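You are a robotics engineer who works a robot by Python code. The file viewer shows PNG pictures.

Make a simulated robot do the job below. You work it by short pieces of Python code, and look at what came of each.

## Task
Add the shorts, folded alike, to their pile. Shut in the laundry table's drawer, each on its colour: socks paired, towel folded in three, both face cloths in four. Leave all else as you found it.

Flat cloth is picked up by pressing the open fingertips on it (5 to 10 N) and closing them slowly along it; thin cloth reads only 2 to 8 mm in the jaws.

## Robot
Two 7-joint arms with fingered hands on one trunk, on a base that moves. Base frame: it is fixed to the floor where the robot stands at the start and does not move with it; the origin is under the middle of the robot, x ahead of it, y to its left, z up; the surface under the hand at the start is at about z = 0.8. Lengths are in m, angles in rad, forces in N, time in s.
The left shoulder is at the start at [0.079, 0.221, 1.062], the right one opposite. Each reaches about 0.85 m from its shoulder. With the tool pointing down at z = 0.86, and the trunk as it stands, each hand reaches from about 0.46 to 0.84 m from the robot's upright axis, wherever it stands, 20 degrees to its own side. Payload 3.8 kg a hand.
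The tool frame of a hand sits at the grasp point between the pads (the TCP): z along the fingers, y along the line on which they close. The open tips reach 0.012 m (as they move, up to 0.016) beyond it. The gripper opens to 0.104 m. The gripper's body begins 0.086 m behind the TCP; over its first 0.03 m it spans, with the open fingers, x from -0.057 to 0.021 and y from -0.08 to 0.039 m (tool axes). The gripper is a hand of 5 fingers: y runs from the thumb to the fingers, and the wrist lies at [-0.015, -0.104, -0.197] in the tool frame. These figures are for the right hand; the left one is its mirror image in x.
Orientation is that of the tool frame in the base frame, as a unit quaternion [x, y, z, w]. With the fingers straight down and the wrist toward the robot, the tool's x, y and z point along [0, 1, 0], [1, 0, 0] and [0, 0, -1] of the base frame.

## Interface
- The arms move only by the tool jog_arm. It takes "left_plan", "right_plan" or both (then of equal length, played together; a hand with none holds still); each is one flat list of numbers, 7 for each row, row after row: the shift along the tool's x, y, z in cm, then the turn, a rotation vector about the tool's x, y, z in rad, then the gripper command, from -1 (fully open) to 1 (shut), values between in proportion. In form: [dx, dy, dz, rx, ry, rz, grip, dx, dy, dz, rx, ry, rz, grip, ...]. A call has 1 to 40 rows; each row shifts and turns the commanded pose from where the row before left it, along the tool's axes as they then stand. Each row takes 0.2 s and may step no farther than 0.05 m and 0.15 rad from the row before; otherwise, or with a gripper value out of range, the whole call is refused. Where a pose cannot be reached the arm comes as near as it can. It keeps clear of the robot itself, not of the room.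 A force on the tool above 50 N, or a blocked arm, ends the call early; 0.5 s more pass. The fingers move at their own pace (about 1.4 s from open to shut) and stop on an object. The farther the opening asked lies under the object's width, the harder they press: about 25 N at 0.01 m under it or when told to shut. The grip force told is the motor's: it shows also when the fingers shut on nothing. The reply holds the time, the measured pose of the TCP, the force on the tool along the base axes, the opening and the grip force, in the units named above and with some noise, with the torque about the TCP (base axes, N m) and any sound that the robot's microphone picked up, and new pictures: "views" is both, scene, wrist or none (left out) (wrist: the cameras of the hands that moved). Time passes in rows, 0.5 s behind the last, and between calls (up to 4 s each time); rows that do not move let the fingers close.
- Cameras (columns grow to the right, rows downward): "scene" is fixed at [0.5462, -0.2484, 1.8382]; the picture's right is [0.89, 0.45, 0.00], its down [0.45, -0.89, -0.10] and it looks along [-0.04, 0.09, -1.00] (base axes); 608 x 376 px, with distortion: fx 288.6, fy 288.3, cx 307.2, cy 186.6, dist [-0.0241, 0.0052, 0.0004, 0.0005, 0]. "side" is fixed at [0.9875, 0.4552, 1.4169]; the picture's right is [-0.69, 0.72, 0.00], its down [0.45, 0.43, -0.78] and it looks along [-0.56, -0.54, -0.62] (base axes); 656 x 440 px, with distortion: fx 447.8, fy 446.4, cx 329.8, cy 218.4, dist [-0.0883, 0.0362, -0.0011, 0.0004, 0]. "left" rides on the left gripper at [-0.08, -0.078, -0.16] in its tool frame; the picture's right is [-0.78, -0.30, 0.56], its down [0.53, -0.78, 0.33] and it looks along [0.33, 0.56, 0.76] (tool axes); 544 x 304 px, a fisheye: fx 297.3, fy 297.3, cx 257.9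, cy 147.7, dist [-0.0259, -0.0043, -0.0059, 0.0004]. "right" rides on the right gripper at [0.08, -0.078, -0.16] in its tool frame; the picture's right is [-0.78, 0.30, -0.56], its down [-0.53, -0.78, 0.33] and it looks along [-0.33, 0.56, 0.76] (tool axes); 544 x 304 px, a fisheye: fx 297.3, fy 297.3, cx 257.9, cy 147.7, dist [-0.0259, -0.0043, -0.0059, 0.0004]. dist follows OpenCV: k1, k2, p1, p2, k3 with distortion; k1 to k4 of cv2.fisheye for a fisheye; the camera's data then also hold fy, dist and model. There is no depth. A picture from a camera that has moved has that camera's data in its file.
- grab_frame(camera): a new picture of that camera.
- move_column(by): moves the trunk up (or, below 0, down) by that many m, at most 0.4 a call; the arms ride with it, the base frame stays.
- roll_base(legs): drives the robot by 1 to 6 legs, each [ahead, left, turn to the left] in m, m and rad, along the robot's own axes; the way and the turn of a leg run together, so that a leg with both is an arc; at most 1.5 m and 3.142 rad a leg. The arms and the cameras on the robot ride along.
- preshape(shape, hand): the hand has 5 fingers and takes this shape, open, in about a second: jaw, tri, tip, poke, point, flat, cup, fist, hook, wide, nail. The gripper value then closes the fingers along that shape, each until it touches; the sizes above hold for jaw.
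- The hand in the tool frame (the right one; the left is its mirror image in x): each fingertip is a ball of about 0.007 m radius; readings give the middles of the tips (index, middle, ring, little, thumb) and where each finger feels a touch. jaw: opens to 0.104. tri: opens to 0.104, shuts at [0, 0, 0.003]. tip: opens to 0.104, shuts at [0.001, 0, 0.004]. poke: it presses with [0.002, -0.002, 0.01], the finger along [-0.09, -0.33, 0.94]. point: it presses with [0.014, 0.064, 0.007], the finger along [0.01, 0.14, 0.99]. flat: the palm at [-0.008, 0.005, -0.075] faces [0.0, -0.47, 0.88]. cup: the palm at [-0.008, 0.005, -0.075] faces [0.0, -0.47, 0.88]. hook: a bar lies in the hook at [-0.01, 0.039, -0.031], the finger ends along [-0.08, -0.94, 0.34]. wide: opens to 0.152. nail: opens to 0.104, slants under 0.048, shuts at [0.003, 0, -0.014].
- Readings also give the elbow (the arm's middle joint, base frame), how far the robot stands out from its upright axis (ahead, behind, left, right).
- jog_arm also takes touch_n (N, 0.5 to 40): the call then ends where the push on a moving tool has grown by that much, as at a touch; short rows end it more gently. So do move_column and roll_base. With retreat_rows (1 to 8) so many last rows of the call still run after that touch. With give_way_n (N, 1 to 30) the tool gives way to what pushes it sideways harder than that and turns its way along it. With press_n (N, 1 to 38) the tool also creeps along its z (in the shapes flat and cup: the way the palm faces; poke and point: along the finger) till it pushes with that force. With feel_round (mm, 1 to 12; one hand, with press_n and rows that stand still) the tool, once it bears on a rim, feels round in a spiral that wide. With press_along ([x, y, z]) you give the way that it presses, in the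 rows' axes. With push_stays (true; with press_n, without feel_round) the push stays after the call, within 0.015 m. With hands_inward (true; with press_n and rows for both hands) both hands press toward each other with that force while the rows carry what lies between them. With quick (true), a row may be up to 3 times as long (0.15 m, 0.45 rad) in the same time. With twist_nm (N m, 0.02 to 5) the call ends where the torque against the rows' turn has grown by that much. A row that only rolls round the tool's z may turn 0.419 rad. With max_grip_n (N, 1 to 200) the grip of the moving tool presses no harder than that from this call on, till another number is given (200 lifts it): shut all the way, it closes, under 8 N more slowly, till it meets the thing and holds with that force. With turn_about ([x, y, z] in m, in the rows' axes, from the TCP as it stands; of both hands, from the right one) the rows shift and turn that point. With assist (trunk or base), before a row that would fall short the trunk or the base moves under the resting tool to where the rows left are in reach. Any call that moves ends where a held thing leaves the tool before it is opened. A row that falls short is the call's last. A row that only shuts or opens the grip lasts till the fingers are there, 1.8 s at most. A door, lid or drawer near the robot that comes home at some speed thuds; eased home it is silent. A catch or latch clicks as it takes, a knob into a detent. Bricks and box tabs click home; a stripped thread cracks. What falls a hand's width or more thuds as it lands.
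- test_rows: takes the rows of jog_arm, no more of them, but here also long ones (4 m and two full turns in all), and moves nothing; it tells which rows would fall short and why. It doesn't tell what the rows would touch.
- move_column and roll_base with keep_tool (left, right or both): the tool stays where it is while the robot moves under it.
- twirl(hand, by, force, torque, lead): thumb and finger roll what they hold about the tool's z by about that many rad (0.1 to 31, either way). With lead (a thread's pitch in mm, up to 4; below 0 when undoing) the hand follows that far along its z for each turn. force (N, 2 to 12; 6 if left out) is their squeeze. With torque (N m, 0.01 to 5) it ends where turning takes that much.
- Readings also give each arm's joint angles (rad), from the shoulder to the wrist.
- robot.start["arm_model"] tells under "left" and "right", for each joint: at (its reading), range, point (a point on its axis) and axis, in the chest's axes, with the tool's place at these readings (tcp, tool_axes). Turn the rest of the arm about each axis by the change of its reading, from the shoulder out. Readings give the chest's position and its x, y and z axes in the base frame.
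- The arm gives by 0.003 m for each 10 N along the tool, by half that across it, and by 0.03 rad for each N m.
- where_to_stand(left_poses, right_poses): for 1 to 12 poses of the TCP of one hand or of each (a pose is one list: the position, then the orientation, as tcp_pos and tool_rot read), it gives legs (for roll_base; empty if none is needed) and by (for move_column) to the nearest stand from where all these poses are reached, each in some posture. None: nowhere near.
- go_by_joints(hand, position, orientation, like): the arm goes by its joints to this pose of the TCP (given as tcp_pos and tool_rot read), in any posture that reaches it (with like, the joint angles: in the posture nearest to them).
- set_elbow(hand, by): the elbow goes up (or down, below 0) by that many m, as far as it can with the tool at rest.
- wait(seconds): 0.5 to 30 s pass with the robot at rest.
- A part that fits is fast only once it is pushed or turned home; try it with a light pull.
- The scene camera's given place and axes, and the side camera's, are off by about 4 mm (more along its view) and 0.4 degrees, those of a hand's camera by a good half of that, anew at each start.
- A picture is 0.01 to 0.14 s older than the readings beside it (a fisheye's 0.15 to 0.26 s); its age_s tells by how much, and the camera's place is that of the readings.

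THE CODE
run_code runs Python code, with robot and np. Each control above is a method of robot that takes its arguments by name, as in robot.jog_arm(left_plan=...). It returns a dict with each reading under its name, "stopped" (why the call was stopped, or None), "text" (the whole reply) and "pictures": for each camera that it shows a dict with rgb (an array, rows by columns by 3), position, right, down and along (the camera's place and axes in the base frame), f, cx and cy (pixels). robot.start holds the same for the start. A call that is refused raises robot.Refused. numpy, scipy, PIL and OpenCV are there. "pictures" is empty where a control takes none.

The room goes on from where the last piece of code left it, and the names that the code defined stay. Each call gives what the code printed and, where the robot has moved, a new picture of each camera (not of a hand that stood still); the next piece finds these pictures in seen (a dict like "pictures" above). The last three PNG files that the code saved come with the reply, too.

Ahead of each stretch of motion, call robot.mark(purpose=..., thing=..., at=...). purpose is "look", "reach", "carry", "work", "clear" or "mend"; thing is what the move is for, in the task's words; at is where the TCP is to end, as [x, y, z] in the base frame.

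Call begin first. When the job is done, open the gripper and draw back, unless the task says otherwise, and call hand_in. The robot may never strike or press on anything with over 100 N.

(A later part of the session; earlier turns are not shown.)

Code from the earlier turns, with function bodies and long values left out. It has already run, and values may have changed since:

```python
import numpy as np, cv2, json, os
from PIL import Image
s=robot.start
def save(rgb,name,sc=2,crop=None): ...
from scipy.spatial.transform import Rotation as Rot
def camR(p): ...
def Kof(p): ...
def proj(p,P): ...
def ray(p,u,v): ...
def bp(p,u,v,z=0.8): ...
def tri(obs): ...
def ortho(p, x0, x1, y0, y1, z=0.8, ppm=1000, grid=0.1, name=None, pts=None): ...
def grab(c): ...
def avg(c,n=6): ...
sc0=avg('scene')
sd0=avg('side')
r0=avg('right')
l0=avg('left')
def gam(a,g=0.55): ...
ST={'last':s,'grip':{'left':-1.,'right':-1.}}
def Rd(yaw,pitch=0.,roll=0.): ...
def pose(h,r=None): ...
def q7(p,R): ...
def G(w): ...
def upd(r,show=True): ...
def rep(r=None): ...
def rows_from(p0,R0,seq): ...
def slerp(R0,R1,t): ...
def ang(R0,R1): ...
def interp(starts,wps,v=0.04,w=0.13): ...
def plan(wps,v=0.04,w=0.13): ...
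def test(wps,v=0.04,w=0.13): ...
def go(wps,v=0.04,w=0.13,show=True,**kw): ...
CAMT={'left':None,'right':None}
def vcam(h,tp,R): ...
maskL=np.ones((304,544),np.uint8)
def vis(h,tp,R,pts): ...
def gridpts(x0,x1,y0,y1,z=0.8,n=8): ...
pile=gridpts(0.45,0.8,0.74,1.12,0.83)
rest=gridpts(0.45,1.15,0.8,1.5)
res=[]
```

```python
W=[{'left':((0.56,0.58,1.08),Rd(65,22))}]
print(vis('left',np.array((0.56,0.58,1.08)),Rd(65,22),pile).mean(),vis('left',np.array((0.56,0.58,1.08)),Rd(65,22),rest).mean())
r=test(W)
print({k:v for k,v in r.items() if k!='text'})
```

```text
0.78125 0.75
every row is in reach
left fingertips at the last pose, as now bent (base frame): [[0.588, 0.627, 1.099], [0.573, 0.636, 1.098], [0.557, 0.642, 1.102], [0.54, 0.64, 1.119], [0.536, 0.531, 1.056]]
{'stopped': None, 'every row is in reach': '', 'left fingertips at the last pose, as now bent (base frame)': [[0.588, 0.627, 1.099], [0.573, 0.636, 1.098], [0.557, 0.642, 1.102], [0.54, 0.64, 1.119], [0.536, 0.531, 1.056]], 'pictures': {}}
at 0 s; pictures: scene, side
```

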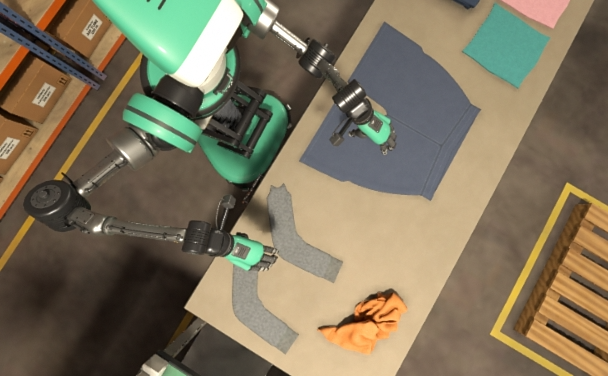

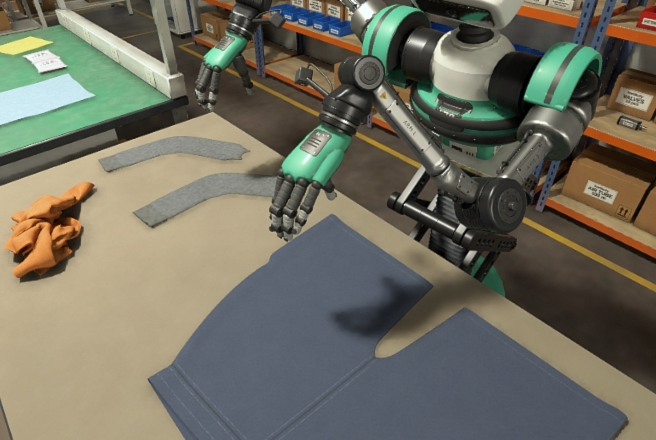

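```python
tp=np.array((0.56,0.58,1.08))
best=[]
for yaw in range(45,100,5):
  for pit in(15,20,25,30):
    best.append((round(vis('left',tp,Rd(yaw,pit),pile).mean()+.6*vis('left',tp,Rd(yaw,pit),rest).mean(),2),yaw,pit))
best.sort(reverse=True);print(best[:8])
W=[{'left':(tp,Rd(80,28))}]
t=test(W)
if 'every row is in reach' in t['text']:
    robot.mark(purpose='look',thing='pile of shorts',at=list(tp))
    r=go(W)
    print(r['text'])
    l1=avg('left'); save(l1['rgb'],'a.png',2.8)
    ortho(l1,0.3,1.25,0.4,1.6,z=0.805,ppm=1000,name='b.png')
```

```text
[(np.float64(1.58), 85, 30), (np.float64(1.57), 80, 30), (np.float64(1.56), 90, 30), (np.float64(1.55), 85, 25), (np.float64(1.53), 95, 30), (np.float64(1.53), 80, 25), (np.float64(1.53), 75, 30), (np.float64(1.52), 90, 25)]
every row is in reach
left fingertips at the last pose, as now bent (base frame): [[0.574, 0.631, 1.104], [0.558, 0.635, 1.104], [0.541, 0.637, 1.108], [0.524, 0.628, 1.123], [0.55, 0.53, 1.05]]
t 3.5 stopped: None base [-0.0007, 0.0024, 0.002] chest [0.0412, -0.0006, 1.0709]
  left [0.5606 0.582  1.0789] yaw 80.1 z [ 0.08  0.46 -0.88] F [-0.5, 0.2, 0.2] w 0.1037 gf 0.0 elb [0.2269, 0.4751, 1.0582]
  right [ 0.4533 -0.3865  0.9912] yaw -0.0 z [-0. -0. -1.] F [-0.5, 0.5, -0.1] w 0.1036 gf 0.1 elb [0.031, -0.485, 1.1812]
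   | left joints allow a turn about the tool's z of: [2.618, -0.175]
time_s: 3.5
left_tcp_pos: [0.5606, 0.582, 1.0789]
left_tool_rot: [0.084, 0.967, 0.24, 0.023]
left_contact_force: [-0.5, 0.2, 0.2]
left_torque: [-0.01, -0.02, 0.03]
left_grip_width: 0.1037
left_finger_force: 0.0
left_shape: jaw
left_fingertips: [[-0.0062, 0.0579, 0.003], [0.011, 0.0589, 0.0044], [0.0275, 0.0599, -0.0001], [0.043, 0.0562, -0.0189], [-0.0001, -0.0593, 0.0018]]
left_joint angles: [1.669, 1.127, -0.955, 1.517, 0.232, -1.906, 1.192]
left_elbow: [0.2269, 0.4751, 1.0582]
right_tcp_pos: [0.4533, -0.3865, 0.9912]
right_tool_rot: [0.707, 0.707, -0.001, 0.0]
right_contact_force: [-0.5, 0.5, -0.1]
right_torque: [-0.01, 0.01, -0.02]
right_grip_width: 0.1036
right_finger_force: 0.1
right_shape: jaw
right_fingertips: [[0.006, 0.0576, 0.0029], [-0.0103, 0.0586, 0.0032], [-0.0272, 0.0593, 0.0002], [-0.0433, 0.0573, -0.019], [-0.0007, -0.059, 0.0012]]
right_joint angles: [0.834, 2.065, -0.398, 2.149, 1.799, -0.942, 0.415]
right_elbow: [0.031, -0.485, 1.1812]
left joints allow a turn about the tool's z of: [2.618, -0.175]
trunk travel left (down, up): [-0.15, 0.306]
robot x, y, heading: [-0.0007, 0.0024, 0.002]
stands out: [0.584, 0.316, 0.649, 0.558]
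chest position: [0.0412, -0.0006, 1.0709]
chest axes: [[0.9699, 0.0001, -0.2433], [0.0, 1.0, 0.0002], [0.2433, -0.0002, 0.9699]]
at 3 s; pictures: scene, left, side, a.png, b.png
```

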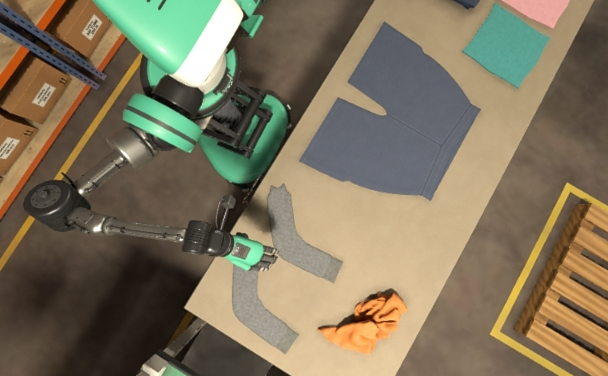

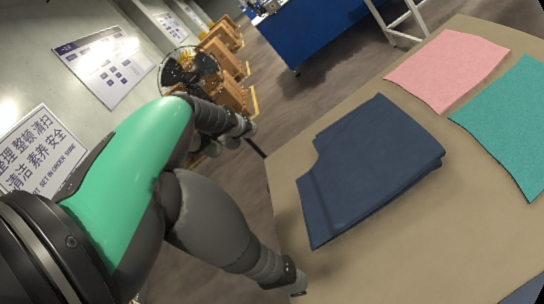

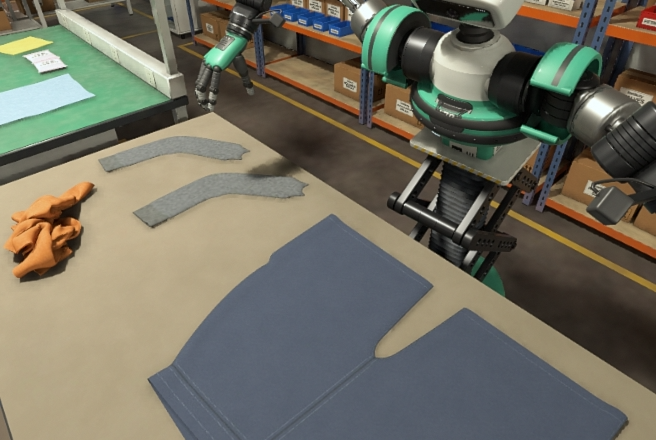

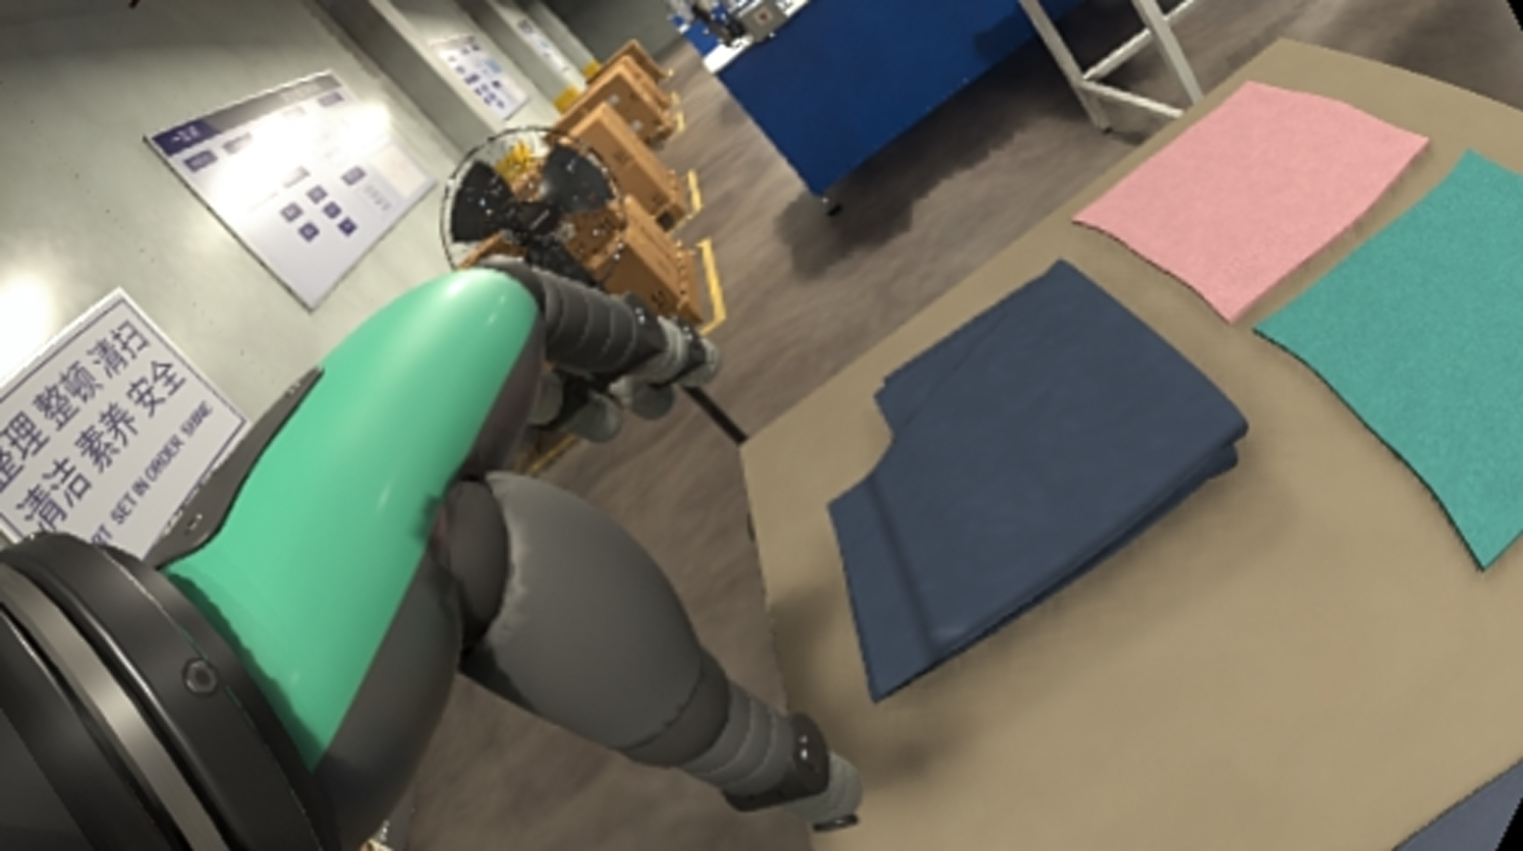

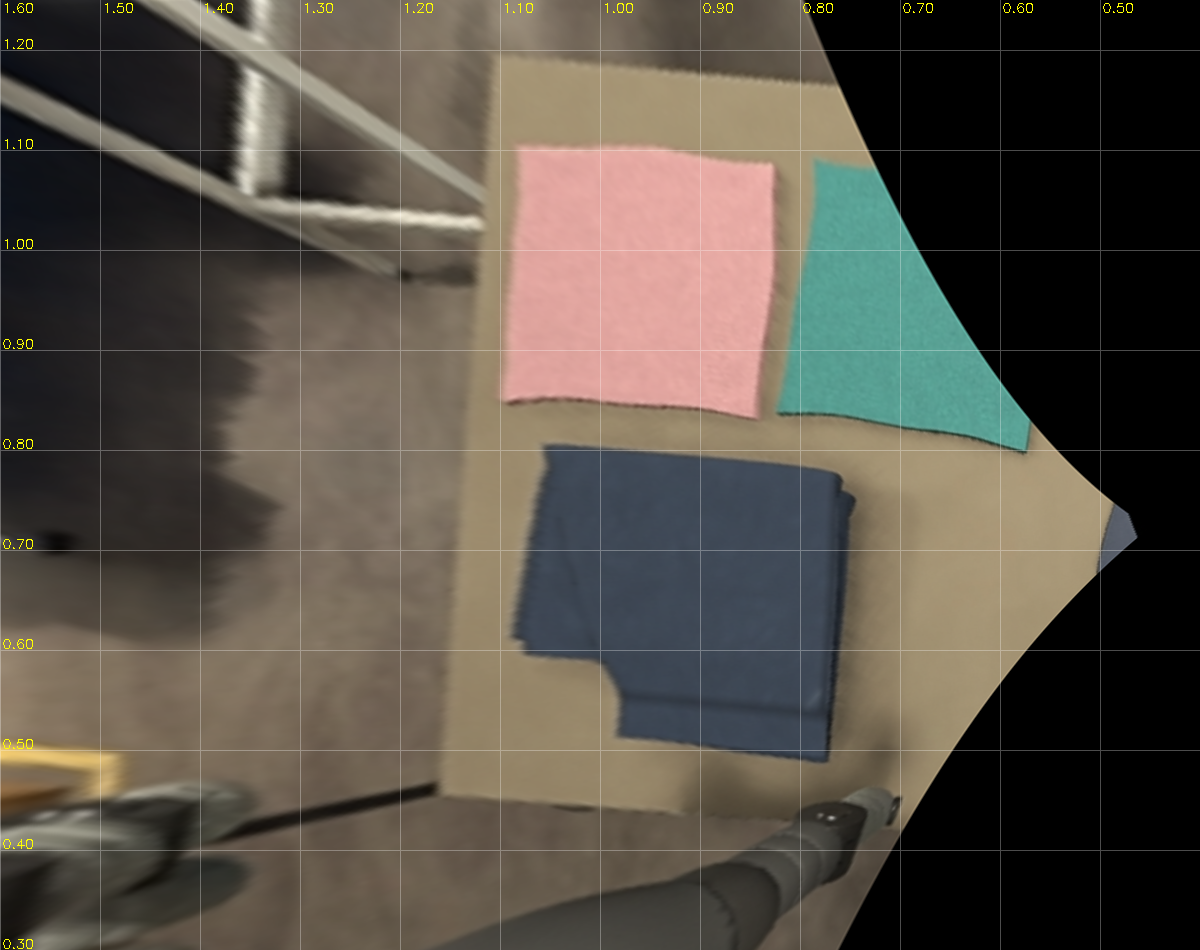

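```python
l1=avg('left',16); sc1=avg('scene',12); sd1=avg('side',8)
def enh(a,lo=20,hi=110): return np.clip((a.astype(float)-lo)/(hi-lo)*255,0,255).astype(np.uint8)
save(enh(l1['rgb']),'a.png',7,(280,80,460,260))
p=dict(l1);p['rgb']=enh(l1['rgb'])
ortho(p,0.42,0.85,0.7,1.13,z=0.825,ppm=2500,grid=0.05,name='b.png')
save(gam(sc1['rgb']),'c.png',10,(430,0,560,60))
```

```text
at 3 s; pictures: a.png, b.png, c.png
```

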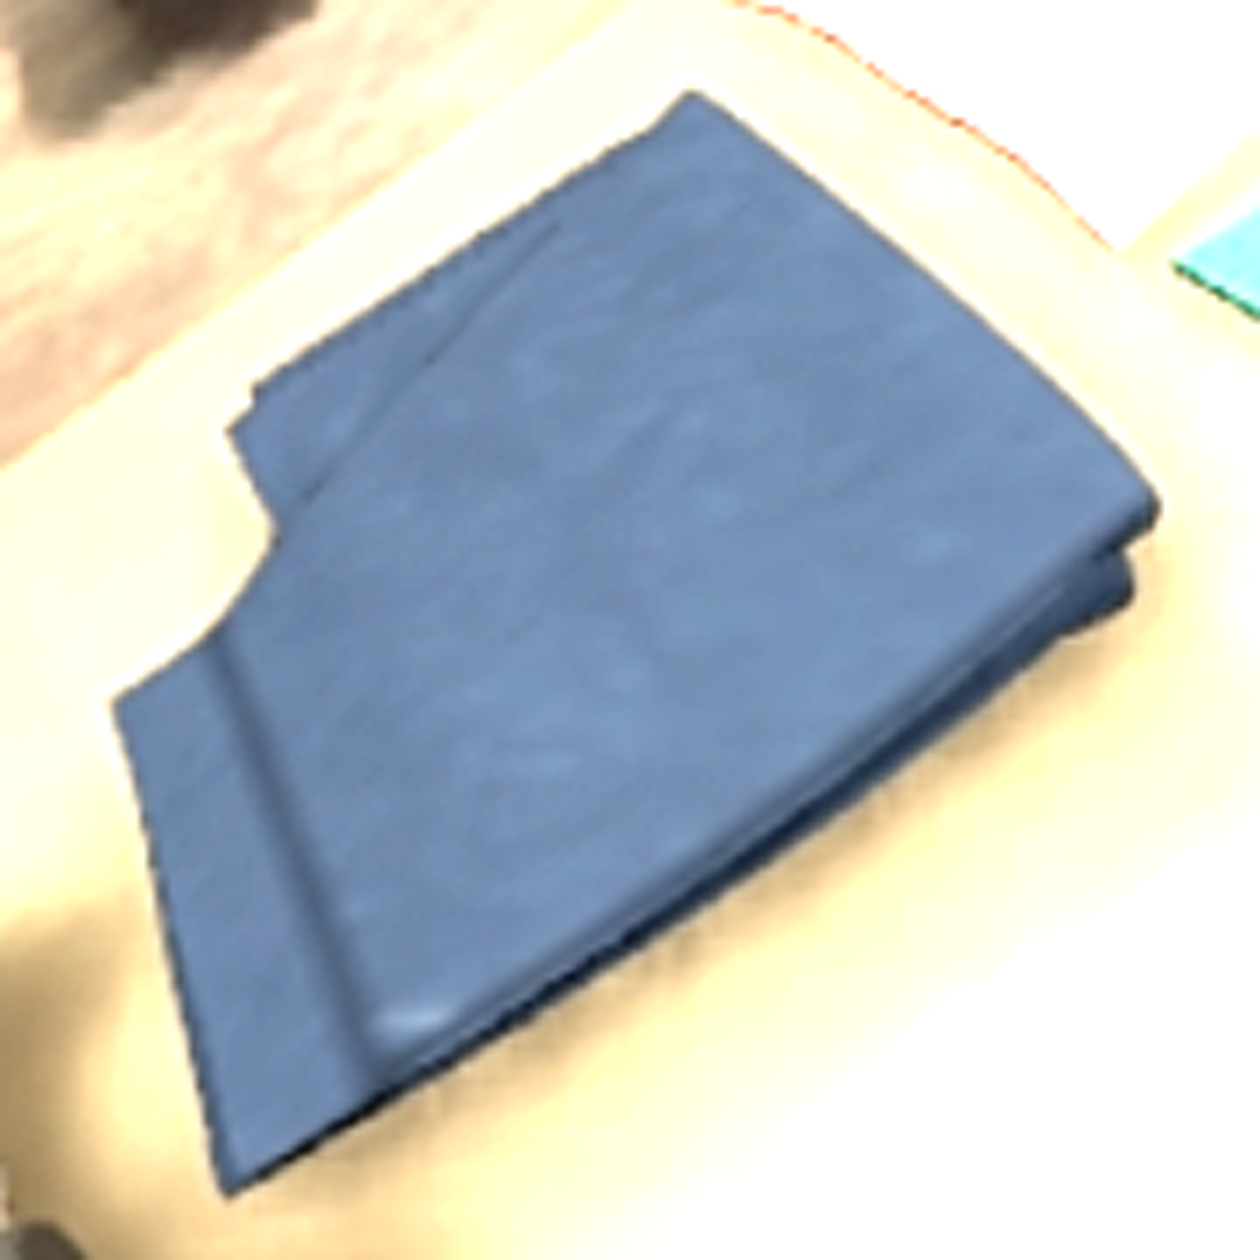

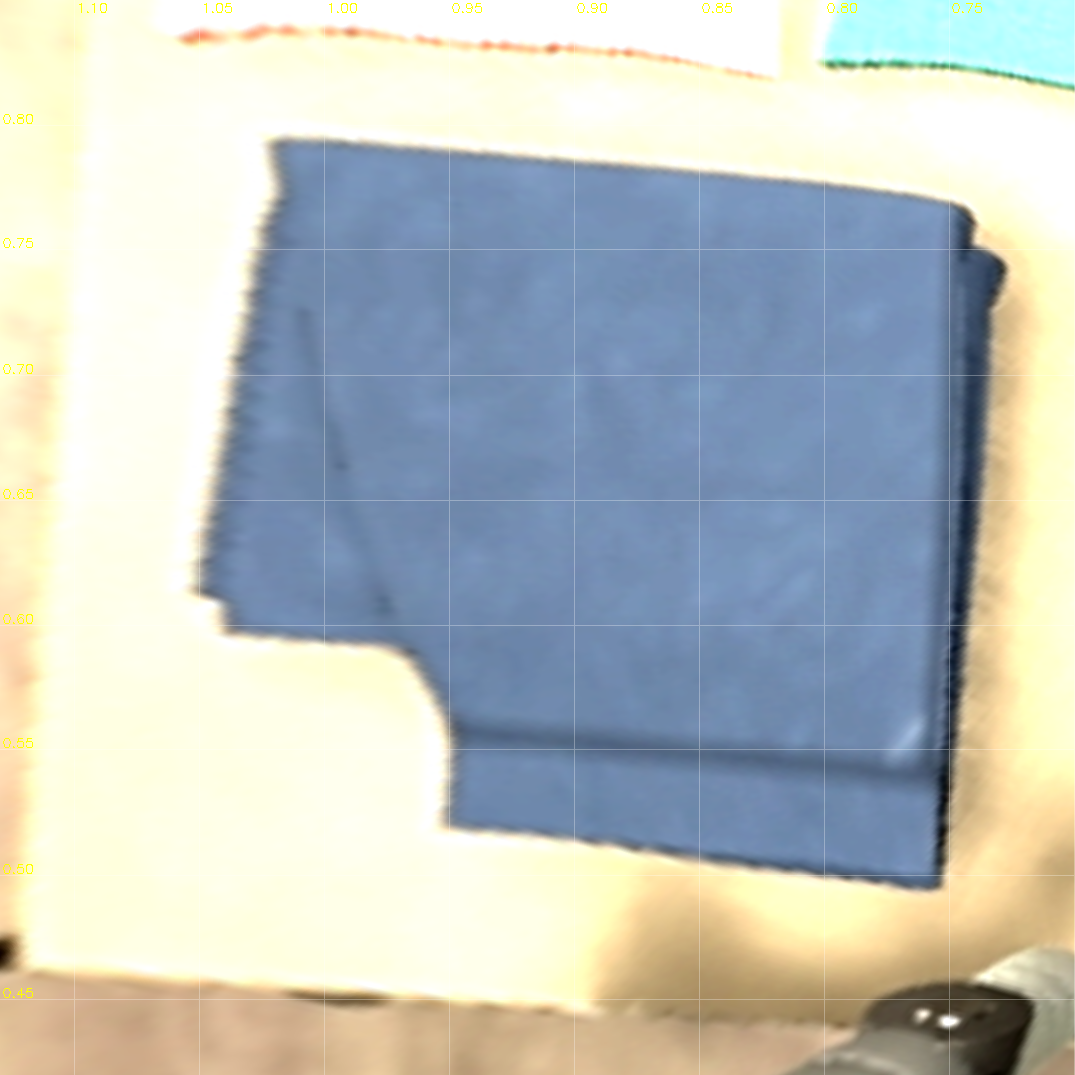

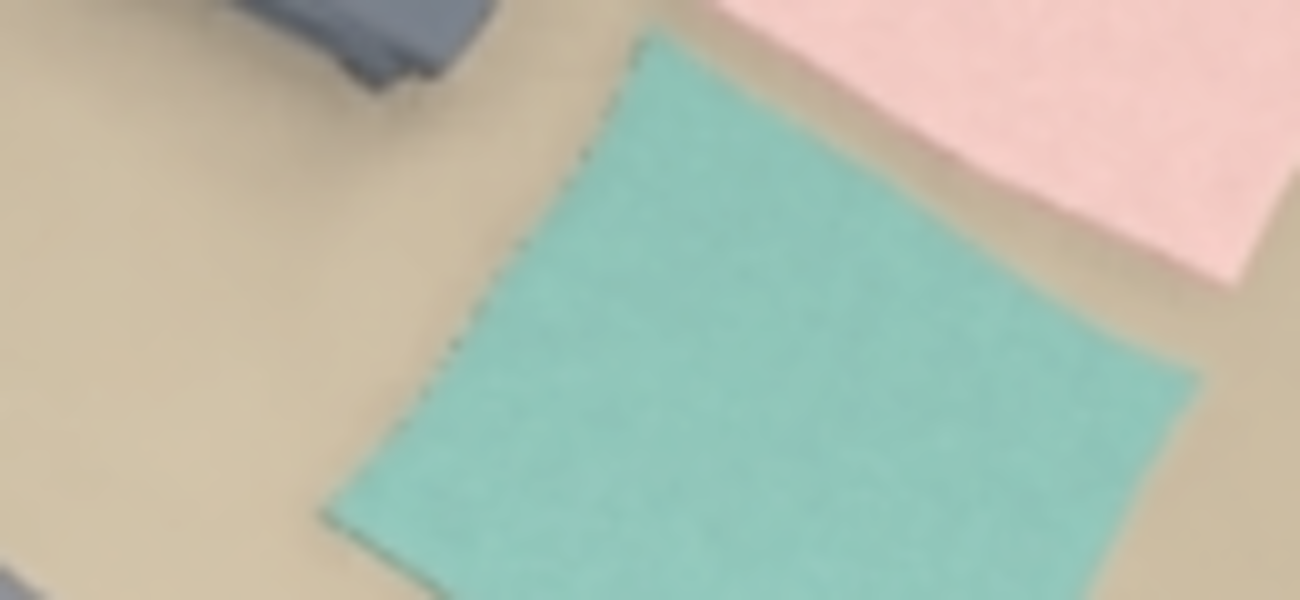

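```python
AM=s['arm_model']
def fk(h,q):
    m=AM[h]; R=np.eye(3); t=np.zeros(3); pts=[];axs=[]
    for i in range(7):
        p=np.array(m['point'][i]);a=np.array(m['axis'][i]);a/=np.linalg.norm(a)
        pts.append(R@p+t);axs.append(R@a)
        Ri=Rot.from_rotvec(a*(q[i]-m['at'][i])).as_matrix()
        t=t+R@(p-Ri@p);R=R@Ri
    return R@np.array(m['tcp'])+t,R@np.array(m['tool_axes']).T,np.array(pts),np.array(axs)
def chest(r=None):
    r=r or ST['last']; return np.array(r['chest position']),np.array(r['chest axes']).T
c,C=chest()
for h in('left','right'):
    p,R,pts,_=fk(h,ST['last'][h+'_joint angles']); print(c+C@p,pose(h)[0],ang(C@R,pose(h)[1]),c+C@pts[3], R.T@(pts[5]-p))
def Rz(a): return Rot.from_rotvec([0,0,np.radians(a)]).as_matrix()
def chest_at(bx,by,hd,dz=0):
    return np.array([bx,by,0])+Rz(hd)@np.array([0.042,0,1.071+dz]),Rz(hd)@Rot.from_rotvec([0,0.2457,0]).as_matrix()
def ik(h,p,R,ch,q0,it=80):
    c,C=ch; pt=C.T@(np.array(p)-c); Rt=C.T@R; q=np.array(q0,float); rg=np.array(AM[h]['range']); lo=rg[:,0]+.04;hi=rg[:,1]-.04
    for k in range(it):
        x,Rx,pts,ax=fk(h,q)
        e=np.r_[pt-x,0.3*Rot.from_matrix(Rt@Rx.T).as_rotvec()]
        if np.linalg.norm(e)<3e-4: break
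        J=np.vstack([np.cross(ax,x-pts).T,0.3*ax.T])
        fr=np.ones(7,bool)
        for _ in range(3):
            Jf=J*fr; dq=Jf.T@np.linalg.solve(Jf@Jf.T+4e-4*np.eye(6),e)
            bad=((q<=lo+1e-6)&(dq<0))|((q>=hi-1e-6)&(dq>0))
            if not bad.any(): break
            fr&=~bad
        dq*=min(1,0.3/max(1e-9,np.abs(dq).max())); q=np.clip(q+dq,lo,hi)
    x,Rx,pts,ax=fk(h,q)
    return q,np.linalg.norm(np.r_[pt-x,0.3*Rot.from_matrix(Rt@Rx.T).as_rotvec()]),c+pts@C.T
ortho(sc1,0.35,1.0,-0.15,0.62,z=0.805,ppm=1700,grid=0.05,name='a.png')
ortho(sd1,0.35,1.0,-0.15,0.62,z=0.805,ppm=1700,grid=0.05,name='b.png')
save(gam(sd1['rgb'],0.8),'c.png',7,(130,330,300,440))
```

```text
[0.5608 0.5815 1.0795] [0.5606 0.582  1.0789] 0.002294151079407228 [0.2278 0.474  1.0568] [ 0.015  -0.1044 -0.1973]
[ 0.4541 -0.3863  0.9914] [ 0.4533 -0.3865  0.9912] 0.0027470075606714347 [ 0.0312 -0.4841  1.1833] [-0.0149 -0.1044 -0.1972]
at 3 s; pictures: a.png, b.png, c.png
```

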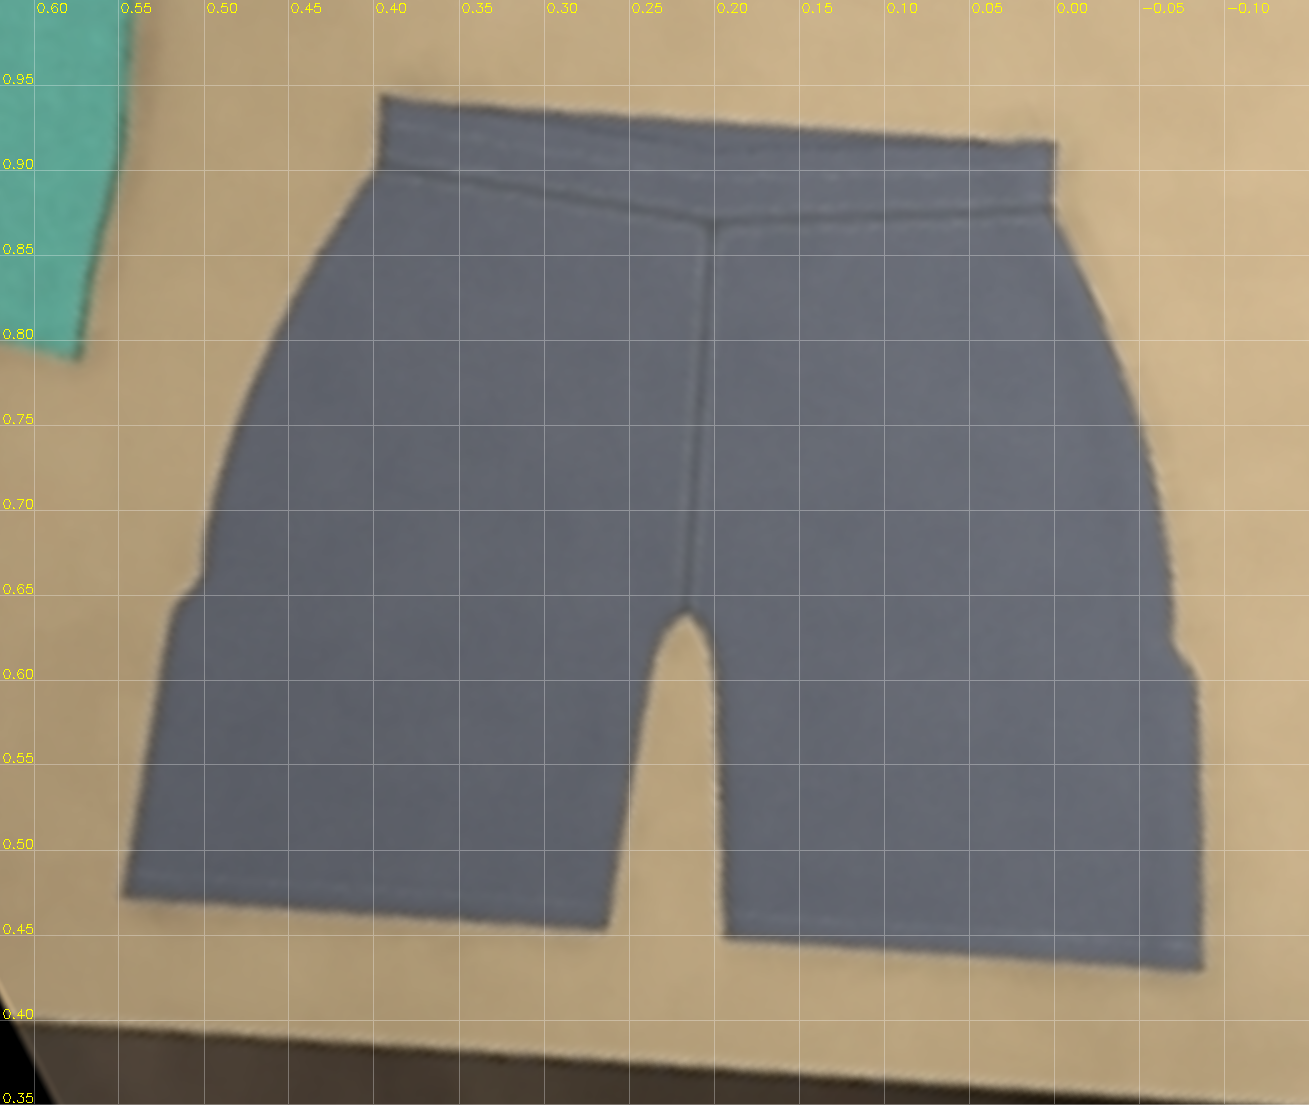

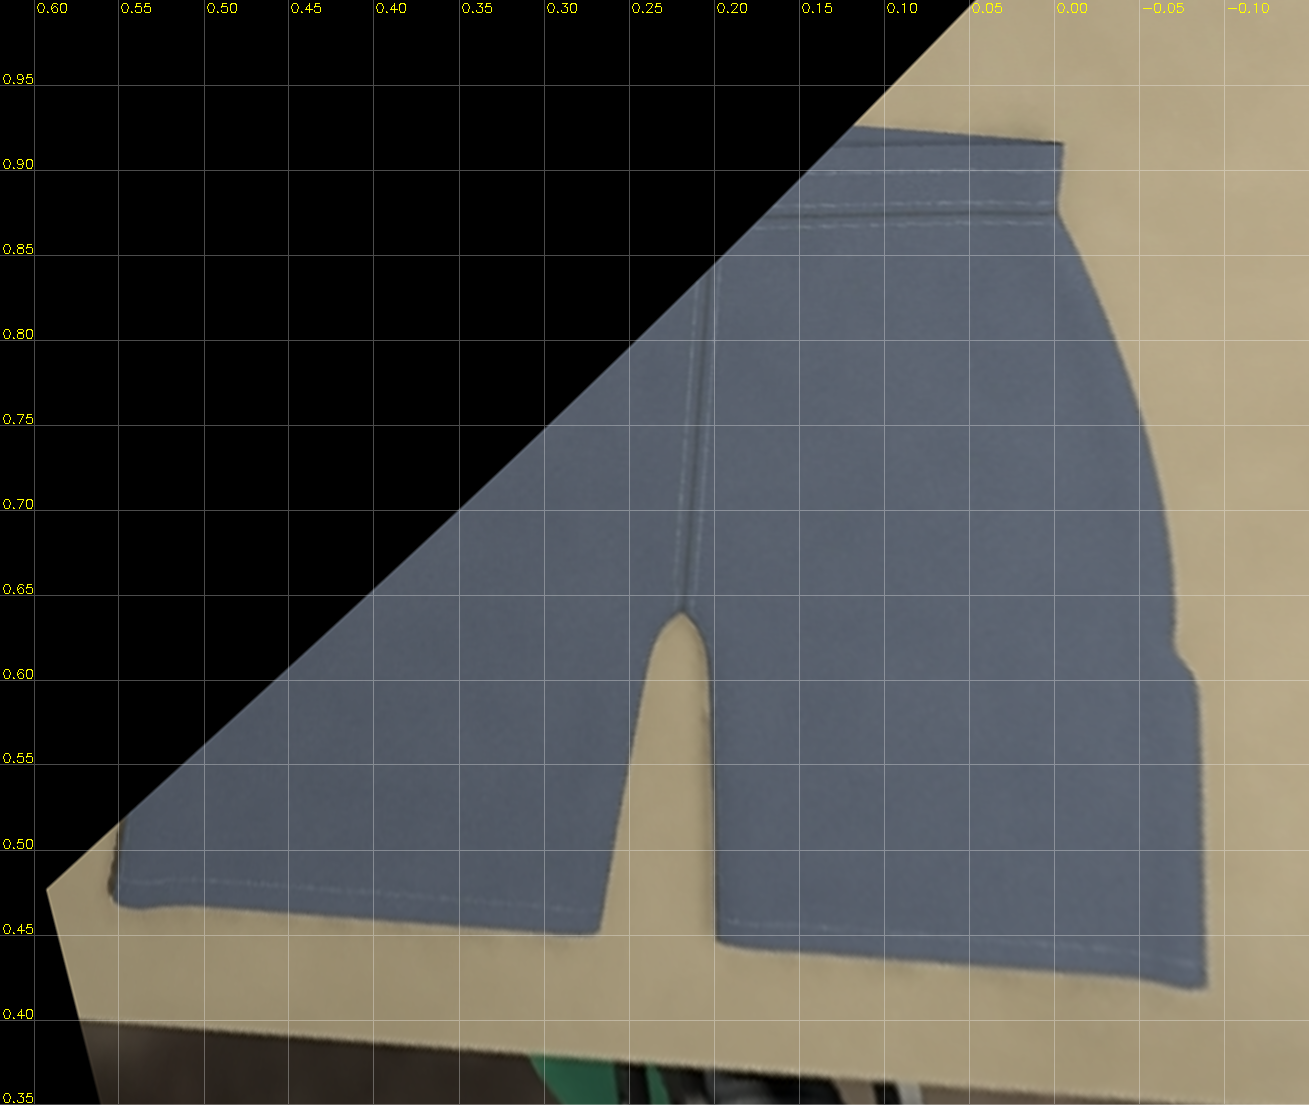

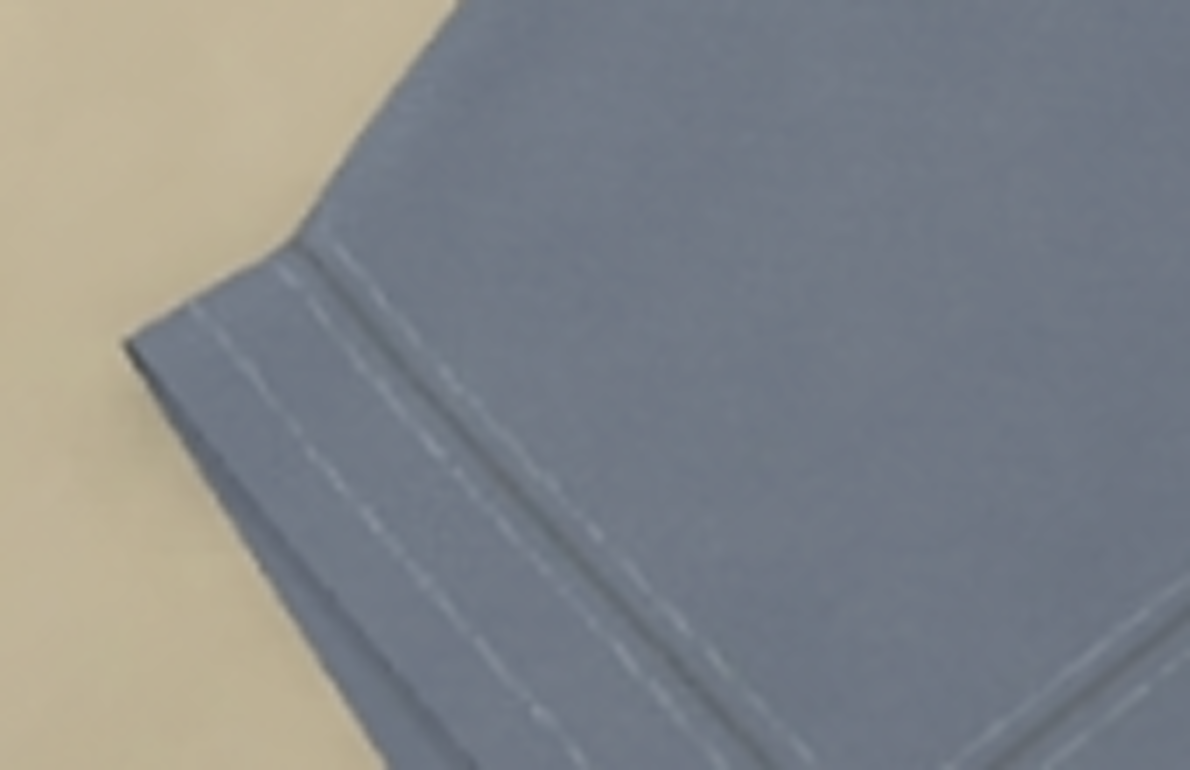

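```python
print('bar R',tri([(sc0,170+465/7,80+445/7),(sd0,300+372/4,120+318/4)]))
print('bar L',tri([(sc0,170+640/7,80+100/7),(sd0,300+675/4,120+478/4)]))
for z in(0.1,0.2,0.3,0.4): print(z,bp(sc0,170+755/7,80+510/7,z),bp(sc0,170+560/7,80+500/7,z),bp(sc0,170+690/7,80+260/7,z))
r=robot.where_to_stand(right_poses=[q7((0.88,0.02,0.812),Rd(0)),q7((0.9,0.38,0.83),Rd(20))],left_poses=[q7((0.47,-0.06,0.812),Rd(-70)),q7((0.51,0.52,0.83),Rd(0))])
print(r['text'])
r=robot.where_to_stand(left_poses=[q7((0.88,0.02,0.812),Rd(0)),q7((0.9,0.38,0.83),Rd(0))],right_poses=[q7((0.47,-0.06,0.812),Rd(70)),q7((0.51,0.52,0.83),Rd(70))])
print(r['text'])
for x in(0.8,0.84,0.88,0.92,0.96,1.0):
    print(x,robot.where_to_stand(right_poses=[q7((x,-0.22,0.812),Rd(0))])['text'].replace('\n',' | '))
    t=test([{'right':((x,-0.22,0.812),Rd(0))}])
```

```text
bar R (array([ 0.1528, -0.1167,  0.6878]), array([0.0058, 0.0058]))
bar L (array([0.1423, 0.1182, 0.6764]), array([0.0053, 0.0053]))
0.1 [0.2137 0.0086 0.1   ] [ 0.057  -0.0609  0.1   ] [0.0574 0.1829 0.1   ]
0.2 [ 0.2328 -0.0062  0.2   ] [ 0.0851 -0.0717  0.2   ] [0.0855 0.1581 0.2   ]
0.3 [ 0.2519 -0.0209  0.3   ] [ 0.1132 -0.0825  0.3   ] [0.1136 0.1333 0.3   ]
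0.4 [ 0.2711 -0.0357  0.4   ] [ 0.1414 -0.0932  0.4   ] [0.1418 0.1084 0.4   ]
legs: None
by: None
legs: None
by: None
0.8 legs: [[0.075, 0.0, 0.0]] | by: -0.1
every row is in reach
right fingertips at the last pose, as now bent (base frame): [[0.859, -0.214, 0.811], [0.86, -0.231, 0.81], [0.86, -0.248, 0.814], [0.858, -0.263, 0.833], [0.742, -0.22, 0.812]]
0.84 legs: [[0.15, 0.0, 0.0]] | by: -0.1
right hand would fall short: row 1 (row 1: the arm is stretched; short by 0.043 m and 0.0 rad; the last pose is in reach with the trunk moved by -0.1 m; with assist the robot looks for a place from which the rows are in reach)
right fingertips at the last pose, as now bent (base frame): [[0.899, -0.214, 0.811], [0.9, -0.231, 0.81], [0.9, -0.248, 0.814], [0.898, -0.263, 0.833], [0.782, -0.22, 0.812]]
0.88 legs: [[0.15, 0.0, 0.0]] | by: -0.1
right hand would fall short: row 1 (row 1: the arm is stretched; short by 0.09 m and 0.0 rad; no clear posture reaches the last pose from here; it does with the base 0.1 m ahead and 0.0 to the left and the trunk moved by -0.15; with assist the robot looks for a place from which the rows are in reach)
right fingertips at the last pose, as now bent (base frame): [[0.939, -0.214, 0.811], [0.94, -0.231, 0.81], [0.94, -0.248, 0.814], [0.938, -0.263, 0.833], [0.822, -0.22, 0.812]]
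0.92 legs: [[0.075, -0.075, 0.0], [0.0, 0.0, 0.524]] | by: -0.1
right hand would fall short: row 1 (row 1: the arm is stretched; short by 0.134 m and 0.0 rad; no clear posture reaches the last pose from here; it does with the base 0.2 m ahead and 0.0 to the left; with assist the robot looks for a place from which the rows are in reach)
right fingertips at the last pose, as now bent (base frame): [[0.979, -0.214, 0.811], [0.98, -0.231, 0.81], [0.98, -0.248, 0.814], [0.978, -0.263, 0.833], [0.862, -0.22, 0.812]]
0.96 legs: [[0.075, -0.15, 0.0], [0.0, 0.0, 1.047]] | by: -0.1
right hand would fall short: row 1 (row 1: the arm is stretched; short by 0.177 m and 0.0 rad; no clear posture reaches the last pose from here; it does with the base 0.2 m ahead and 0.0 to the left; with assist the robot looks for a place from which the rows are in reach)
right fingertips at the last pose, as now bent (base frame): [[1.019, -0.214, 0.811], [1.02, -0.231, 0.81], [1.02, -0.248, 0.814], [1.018, -0.263, 0.833], [0.902, -0.22, 0.812]]
1.0 legs: [[0.15, -0.375, 0.0], [0.0, 0.0, 1.571]] | by: -0.1
right hand would fall short: row 1 (row 1: the arm is stretched; short by 0.218 m and 0.0 rad; no clear posture reaches the last pose from here; it does with the base 0.2 m ahead and 0.0 to the left and the trunk moved by -0.15; with assist the robot looks for a place from which the rows are in reach)
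right fingertips at the last pose, as now bent (base frame): [[1.059, -0.214, 0.811], [1.06, -0.231, 0.81], [1.06, -0.248, 0.814], [1.058, -0.263, 0.833], [0.942, -0.22, 0.812]]
at 3 s; pictures: scene, side
```

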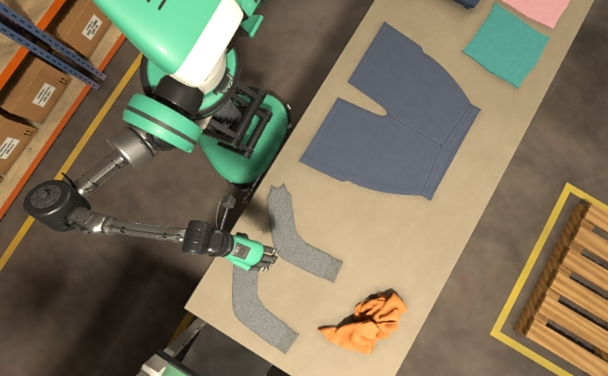

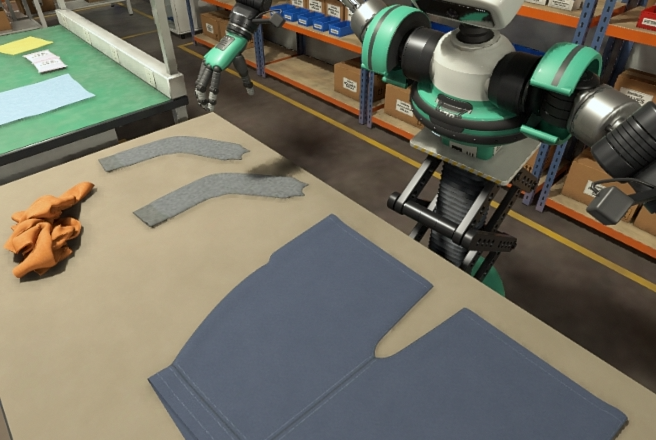

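```python
QN={'left':[1.3,0.8,-0.8,1.5,0.3,-1.5,0.6],'right':[1.3,0.8,0.8,1.5,-0.3,-1.5,-0.6]}
print(ST['last']['right_joint angles'],ST['last']['left_joint angles'])
rng=np.random.default_rng(0)
def iks(h,p,R,ch,n=14):
    rg=np.array(AM[h]['range']);out=[]
    for k in range(n):
        q0=np.array(ST['last'][h+'_joint angles']) if k==0 else rg[:,0]+(rg[:,1]-rg[:,0])*rng.uniform(.15,.85,7)
        q,e,pts=ik(h,p,R,ch,q0)
        out.append((e,q,pts[3],k))
    return out
def chk(h,p,R,b,n=1):
    o=iks(h,p,R,chest_at(*b),n)
    for e,q,el,k in o:
        if k==0 or e<1e-3: print(h,k,'err %.3f'%e,q.round(2),'elbow',el.round(2))
for b in [(0.09,0.12,-25),(0.10,0.05,-30)]:
    print(b)
    for yaw in(-50,-70,-85): chk('left',(0.885,0.01,0.812),Rd(yaw),b)
    for yaw in(60,85): chk('right',(0.465,-0.07,0.812),Rd(yaw),b)
for b in [(0.12,0.55,-25),(0.13,0.47,-30)]:
    print(b)
    for yaw in(-50,-70,-85): chk('left',(0.91,0.39,0.83),Rd(yaw),b)
    for yaw in(60,85): chk('right',(0.505,0.54,0.83),Rd(yaw),b)
```

```text
[0.834, 2.065, -0.398, 2.149, 1.799, -0.942, 0.415] [1.669, 1.127, -0.955, 1.517, 0.232, -1.906, 1.192]
(0.09, 0.12, -25)
left 0 err 0.000 [ 1.55  0.43 -1.03  0.68  1.28 -1.01 -0.32] elbow [0.54 0.26 1.  ]
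left 0 err 0.009 [ 1.68  0.24 -0.99  0.19  1.54 -1.12 -1.  ] elbow [0.54 0.21 1.04]
left 0 err 0.033 [ 1.71  0.2  -1.03  0.07  1.66 -1.26 -1.3 ] elbow [0.53 0.19 1.05]
right 0 err 0.000 [ 0.99  0.65 -0.84  2.09  1.29 -1.37 -0.37] elbow [ 0.17 -0.33  0.89]
right 0 err 0.000 [ 1.08  0.56 -0.88  1.9   1.53 -1.52 -0.82] elbow [ 0.2  -0.32  0.9 ]
(0.1, 0.05, -30)
left 0 err 0.000 [ 1.4   0.86 -1.01  1.09  1.37 -1.02 -0.24] elbow [0.55 0.28 0.99]
left 0 err 0.000 [ 1.47  0.76 -1.    0.82  1.61 -1.16 -0.8 ] elbow [0.56 0.25 1.  ]
left 0 err 0.000 [ 1.6   0.58 -1.02  0.43  1.71 -1.33 -1.24] elbow [0.57 0.19 1.02]
right 0 err 0.000 [ 1.08  0.42 -1.04  2.06  1.17 -1.37 -0.22] elbow [ 0.2  -0.37  0.89]
right 0 err 0.000 [ 1.15  0.34 -1.04  1.88  1.44 -1.48 -0.69] elbow [ 0.22 -0.36  0.9 ]
(0.12, 0.55, -25)
left 0 err 0.000 [ 1.63  0.26 -1.02  0.49  1.24 -1.01 -0.33] elbow [0.57 0.64 1.02]
left 0 err 0.020 [ 1.66  0.25 -1.06  0.37  1.52 -1.1  -0.81] elbow [0.57 0.64 1.03]
left 0 err 0.040 [ 1.73  0.13 -1.02  0.07  1.62 -1.23 -1.22] elbow [0.56 0.6  1.05]
right 0 err 0.083 [-1.11  2.53  1.28  2.25  1.44 -0.57  0.23] elbow [0.27 0.08 1.11]
right 0 err 0.000 [ 1.23  0.15 -1.14  1.81  1.34 -1.4  -0.46] elbow [0.32 0.19 0.91]
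(0.13, 0.47, -30)
left 0 err 0.000 [ 1.45  0.78 -1.01  1.08  1.3  -1.06 -0.17] elbow [0.59 0.68 1.  ]
left 0 err 0.000 [ 1.52  0.68 -1.    0.81  1.55 -1.17 -0.72] elbow [0.6  0.65 1.01]
left 0 err 0.000 [ 1.64  0.5  -1.02  0.41  1.67 -1.33 -1.17] elbow [0.6  0.59 1.03]
right 0 err 0.167 [-1.11  2.53  1.29  2.36  1.34 -0.49  0.33] elbow [ 0.23 -0.01  1.11]
right 0 err 0.177 [-1.11  2.53  1.3   2.3   1.87 -0.5  -0.49] elbow [ 0.23 -0.01  1.11]
at 3 s; pictures: none, as the robot has not moved
```

```python
def base(): return np.array(ST['last']['robot x, y, heading'],float)
def leg_to(x,y,hd,b=None):
    b=base() if b is None else b
    th=np.radians(hd)-b[2]; c_,s_=np.cos(b[2]),np.sin(b[2])
    d=np.array([[c_,s_],[-s_,c_]])@(np.array([x,y])-b[:2])
    if abs(th)>1e-3:
        V=np.array([[np.sin(th),-(1-np.cos(th))],[1-np.cos(th),np.sin(th)]])/th; d=np.linalg.solve(V,d)
    return [float(d[0]),float(d[1]),float(th)]
def roll(*tg,**kw):
    b=base();legs=[]
    for t in tg:
        legs.append(leg_to(*t,b=b)); b=np.array([t[0],t[1],np.radians(t[2])])
    r=robot.roll_base(legs=legs,**kw); upd(r); return r
robot.mark(purpose='reach',thing='shorts',at=[0.895,0.02,0.812])
r=roll((0.09,0.05,-30))
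print(ST['last']['stands out'])
```

```text
t 5.7 stopped: None base [0.0888, 0.0436, -0.528] chest [0.1259, 0.0247, 1.0712]
  left [0.8682 0.2668 1.0792] yaw 49.8 z [ 0.3   0.35 -0.89] F [-0.4, -0.4, -0.5] w 0.1037 gf 0.0 elb [0.5287, 0.3413, 1.0566]
  right [ 0.2897 -0.5163  0.9921] yaw -30.2 z [-0.  0. -1.] F [0.1, 0.1, -0.5] w 0.1036 gf 0.1 elb [-0.1247, -0.3884, 1.183]
[0.584, 0.365, 0.648, 0.558]
at 6 s; pictures: scene, right, left, side
```

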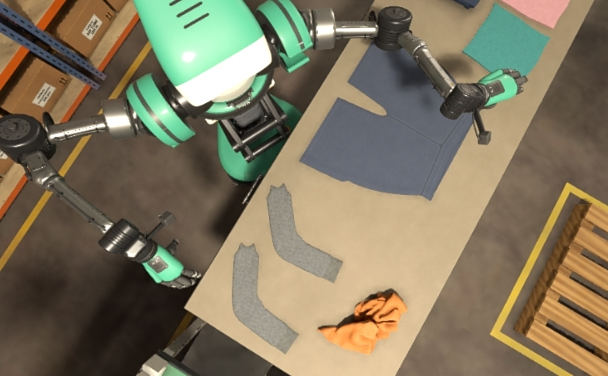

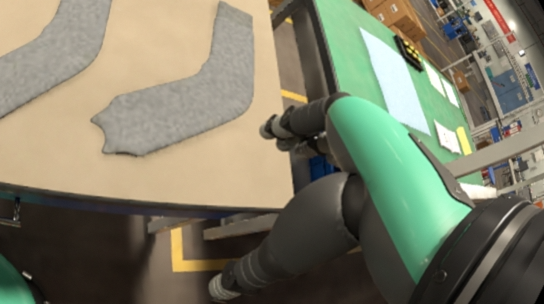

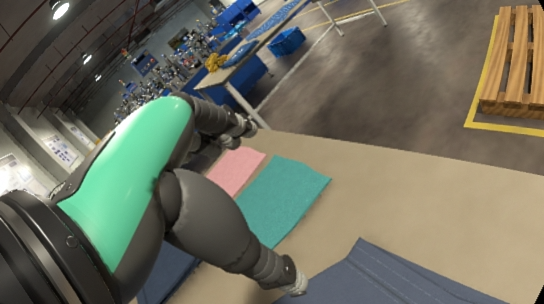

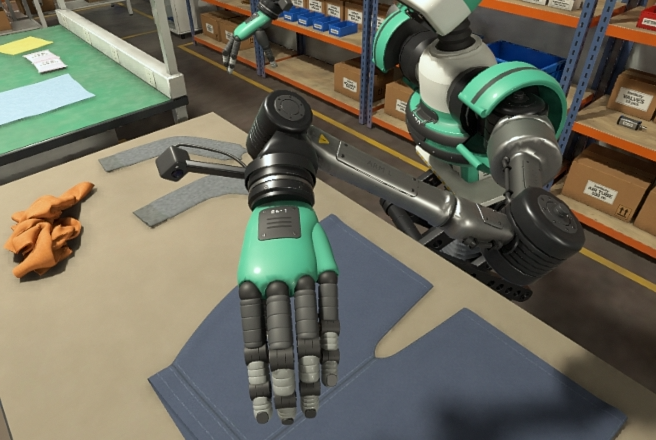

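```python
r1=avg('right',10); l2=avg('left',6); sd2=avg('side',4); sc2=avg('scene',6)
save(gam(r1['rgb'],0.45),'a.png',5,(0,150,300,304))
def tips(h,r=None):
    r=r or ST['last']; p,R=pose(h,r); return p+np.array(r[h+'_fingertips'])@R.T
def mark_img(p,pts,name,sc=4,crop=None):
    a=p['rgb']; x0,y0=(0,0) if crop is None else crop[:2]
    a=a if crop is None else a[crop[1]:crop[3],crop[0]:crop[2]]
    a=cv2.resize(np.ascontiguousarray(a),None,fx=sc,fy=sc,interpolation=cv2.INTER_CUBIC)
    for u,v in proj(p,pts): cv2.circle(a,(int((u+.5-x0)*sc),int((v+.5-y0)*sc)),3,(255,0,0),-1)
    Image.fromarray(a).save(name)
mark_img(sd2,tips('left'),'b.png',6,(220,340,360,440))
RA=Rd(-72); RB=Rd(78)
def tcp_for_thumb(pt,R,w): # TCP such that the thumb tip centre is over pt
    return np.array(pt)+R[:,1]*(w/2+0.0075)
def tcp_for_fingers(pt,R,w): return np.array(pt)-R[:,1]*(w/2+0.0075)
w0=0.038
pA=tcp_for_thumb((0.885,0.040,0.85),RA,w0); pB=tcp_for_fingers((0.462,-0.045,0.85),RB,w0)
print(pA,pB)
W=[{'left':((0.83,0.12,0.95),Rd(-30,5),G(0.07)),'right':((0.42,-0.2,0.93),Rd(40),G(0.07))},
   {'left':(pA,RA,G(w0)),'right':(pB,RB,G(w0))}]
dz=np.array([0,0,-0.04])
t=test(W+[{'left':(pA+dz,),'right':(pB+dz,)}])
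```

```text
[0.8932 0.0148 0.85  ] [ 0.4565 -0.0709  0.85  ]
right hand would fall short: row 2, 3 (row 2: joint 1, 2 at its end (1 is at the shoulder); short by 0.027 m and 0.105 rad; another posture of the arm reaches the last pose; with assist the robot looks for a place from which the rows are in reach)
left fingertips at the last pose, as now bent (base frame): [[0.905, -0.041, 0.807], [0.922, -0.037, 0.806], [0.938, -0.032, 0.81], [0.952, -0.025, 0.829], [0.875, 0.072, 0.808]]
right fingertips at the last pose, as now bent (base frame): [[0.463, -0.014, 0.807], [0.48, -0.016, 0.806], [0.496, -0.02, 0.81], [0.51, -0.025, 0.829], [0.444, -0.129, 0.808]]
at 6 s; pictures: scene, side, a.png, b.png
```

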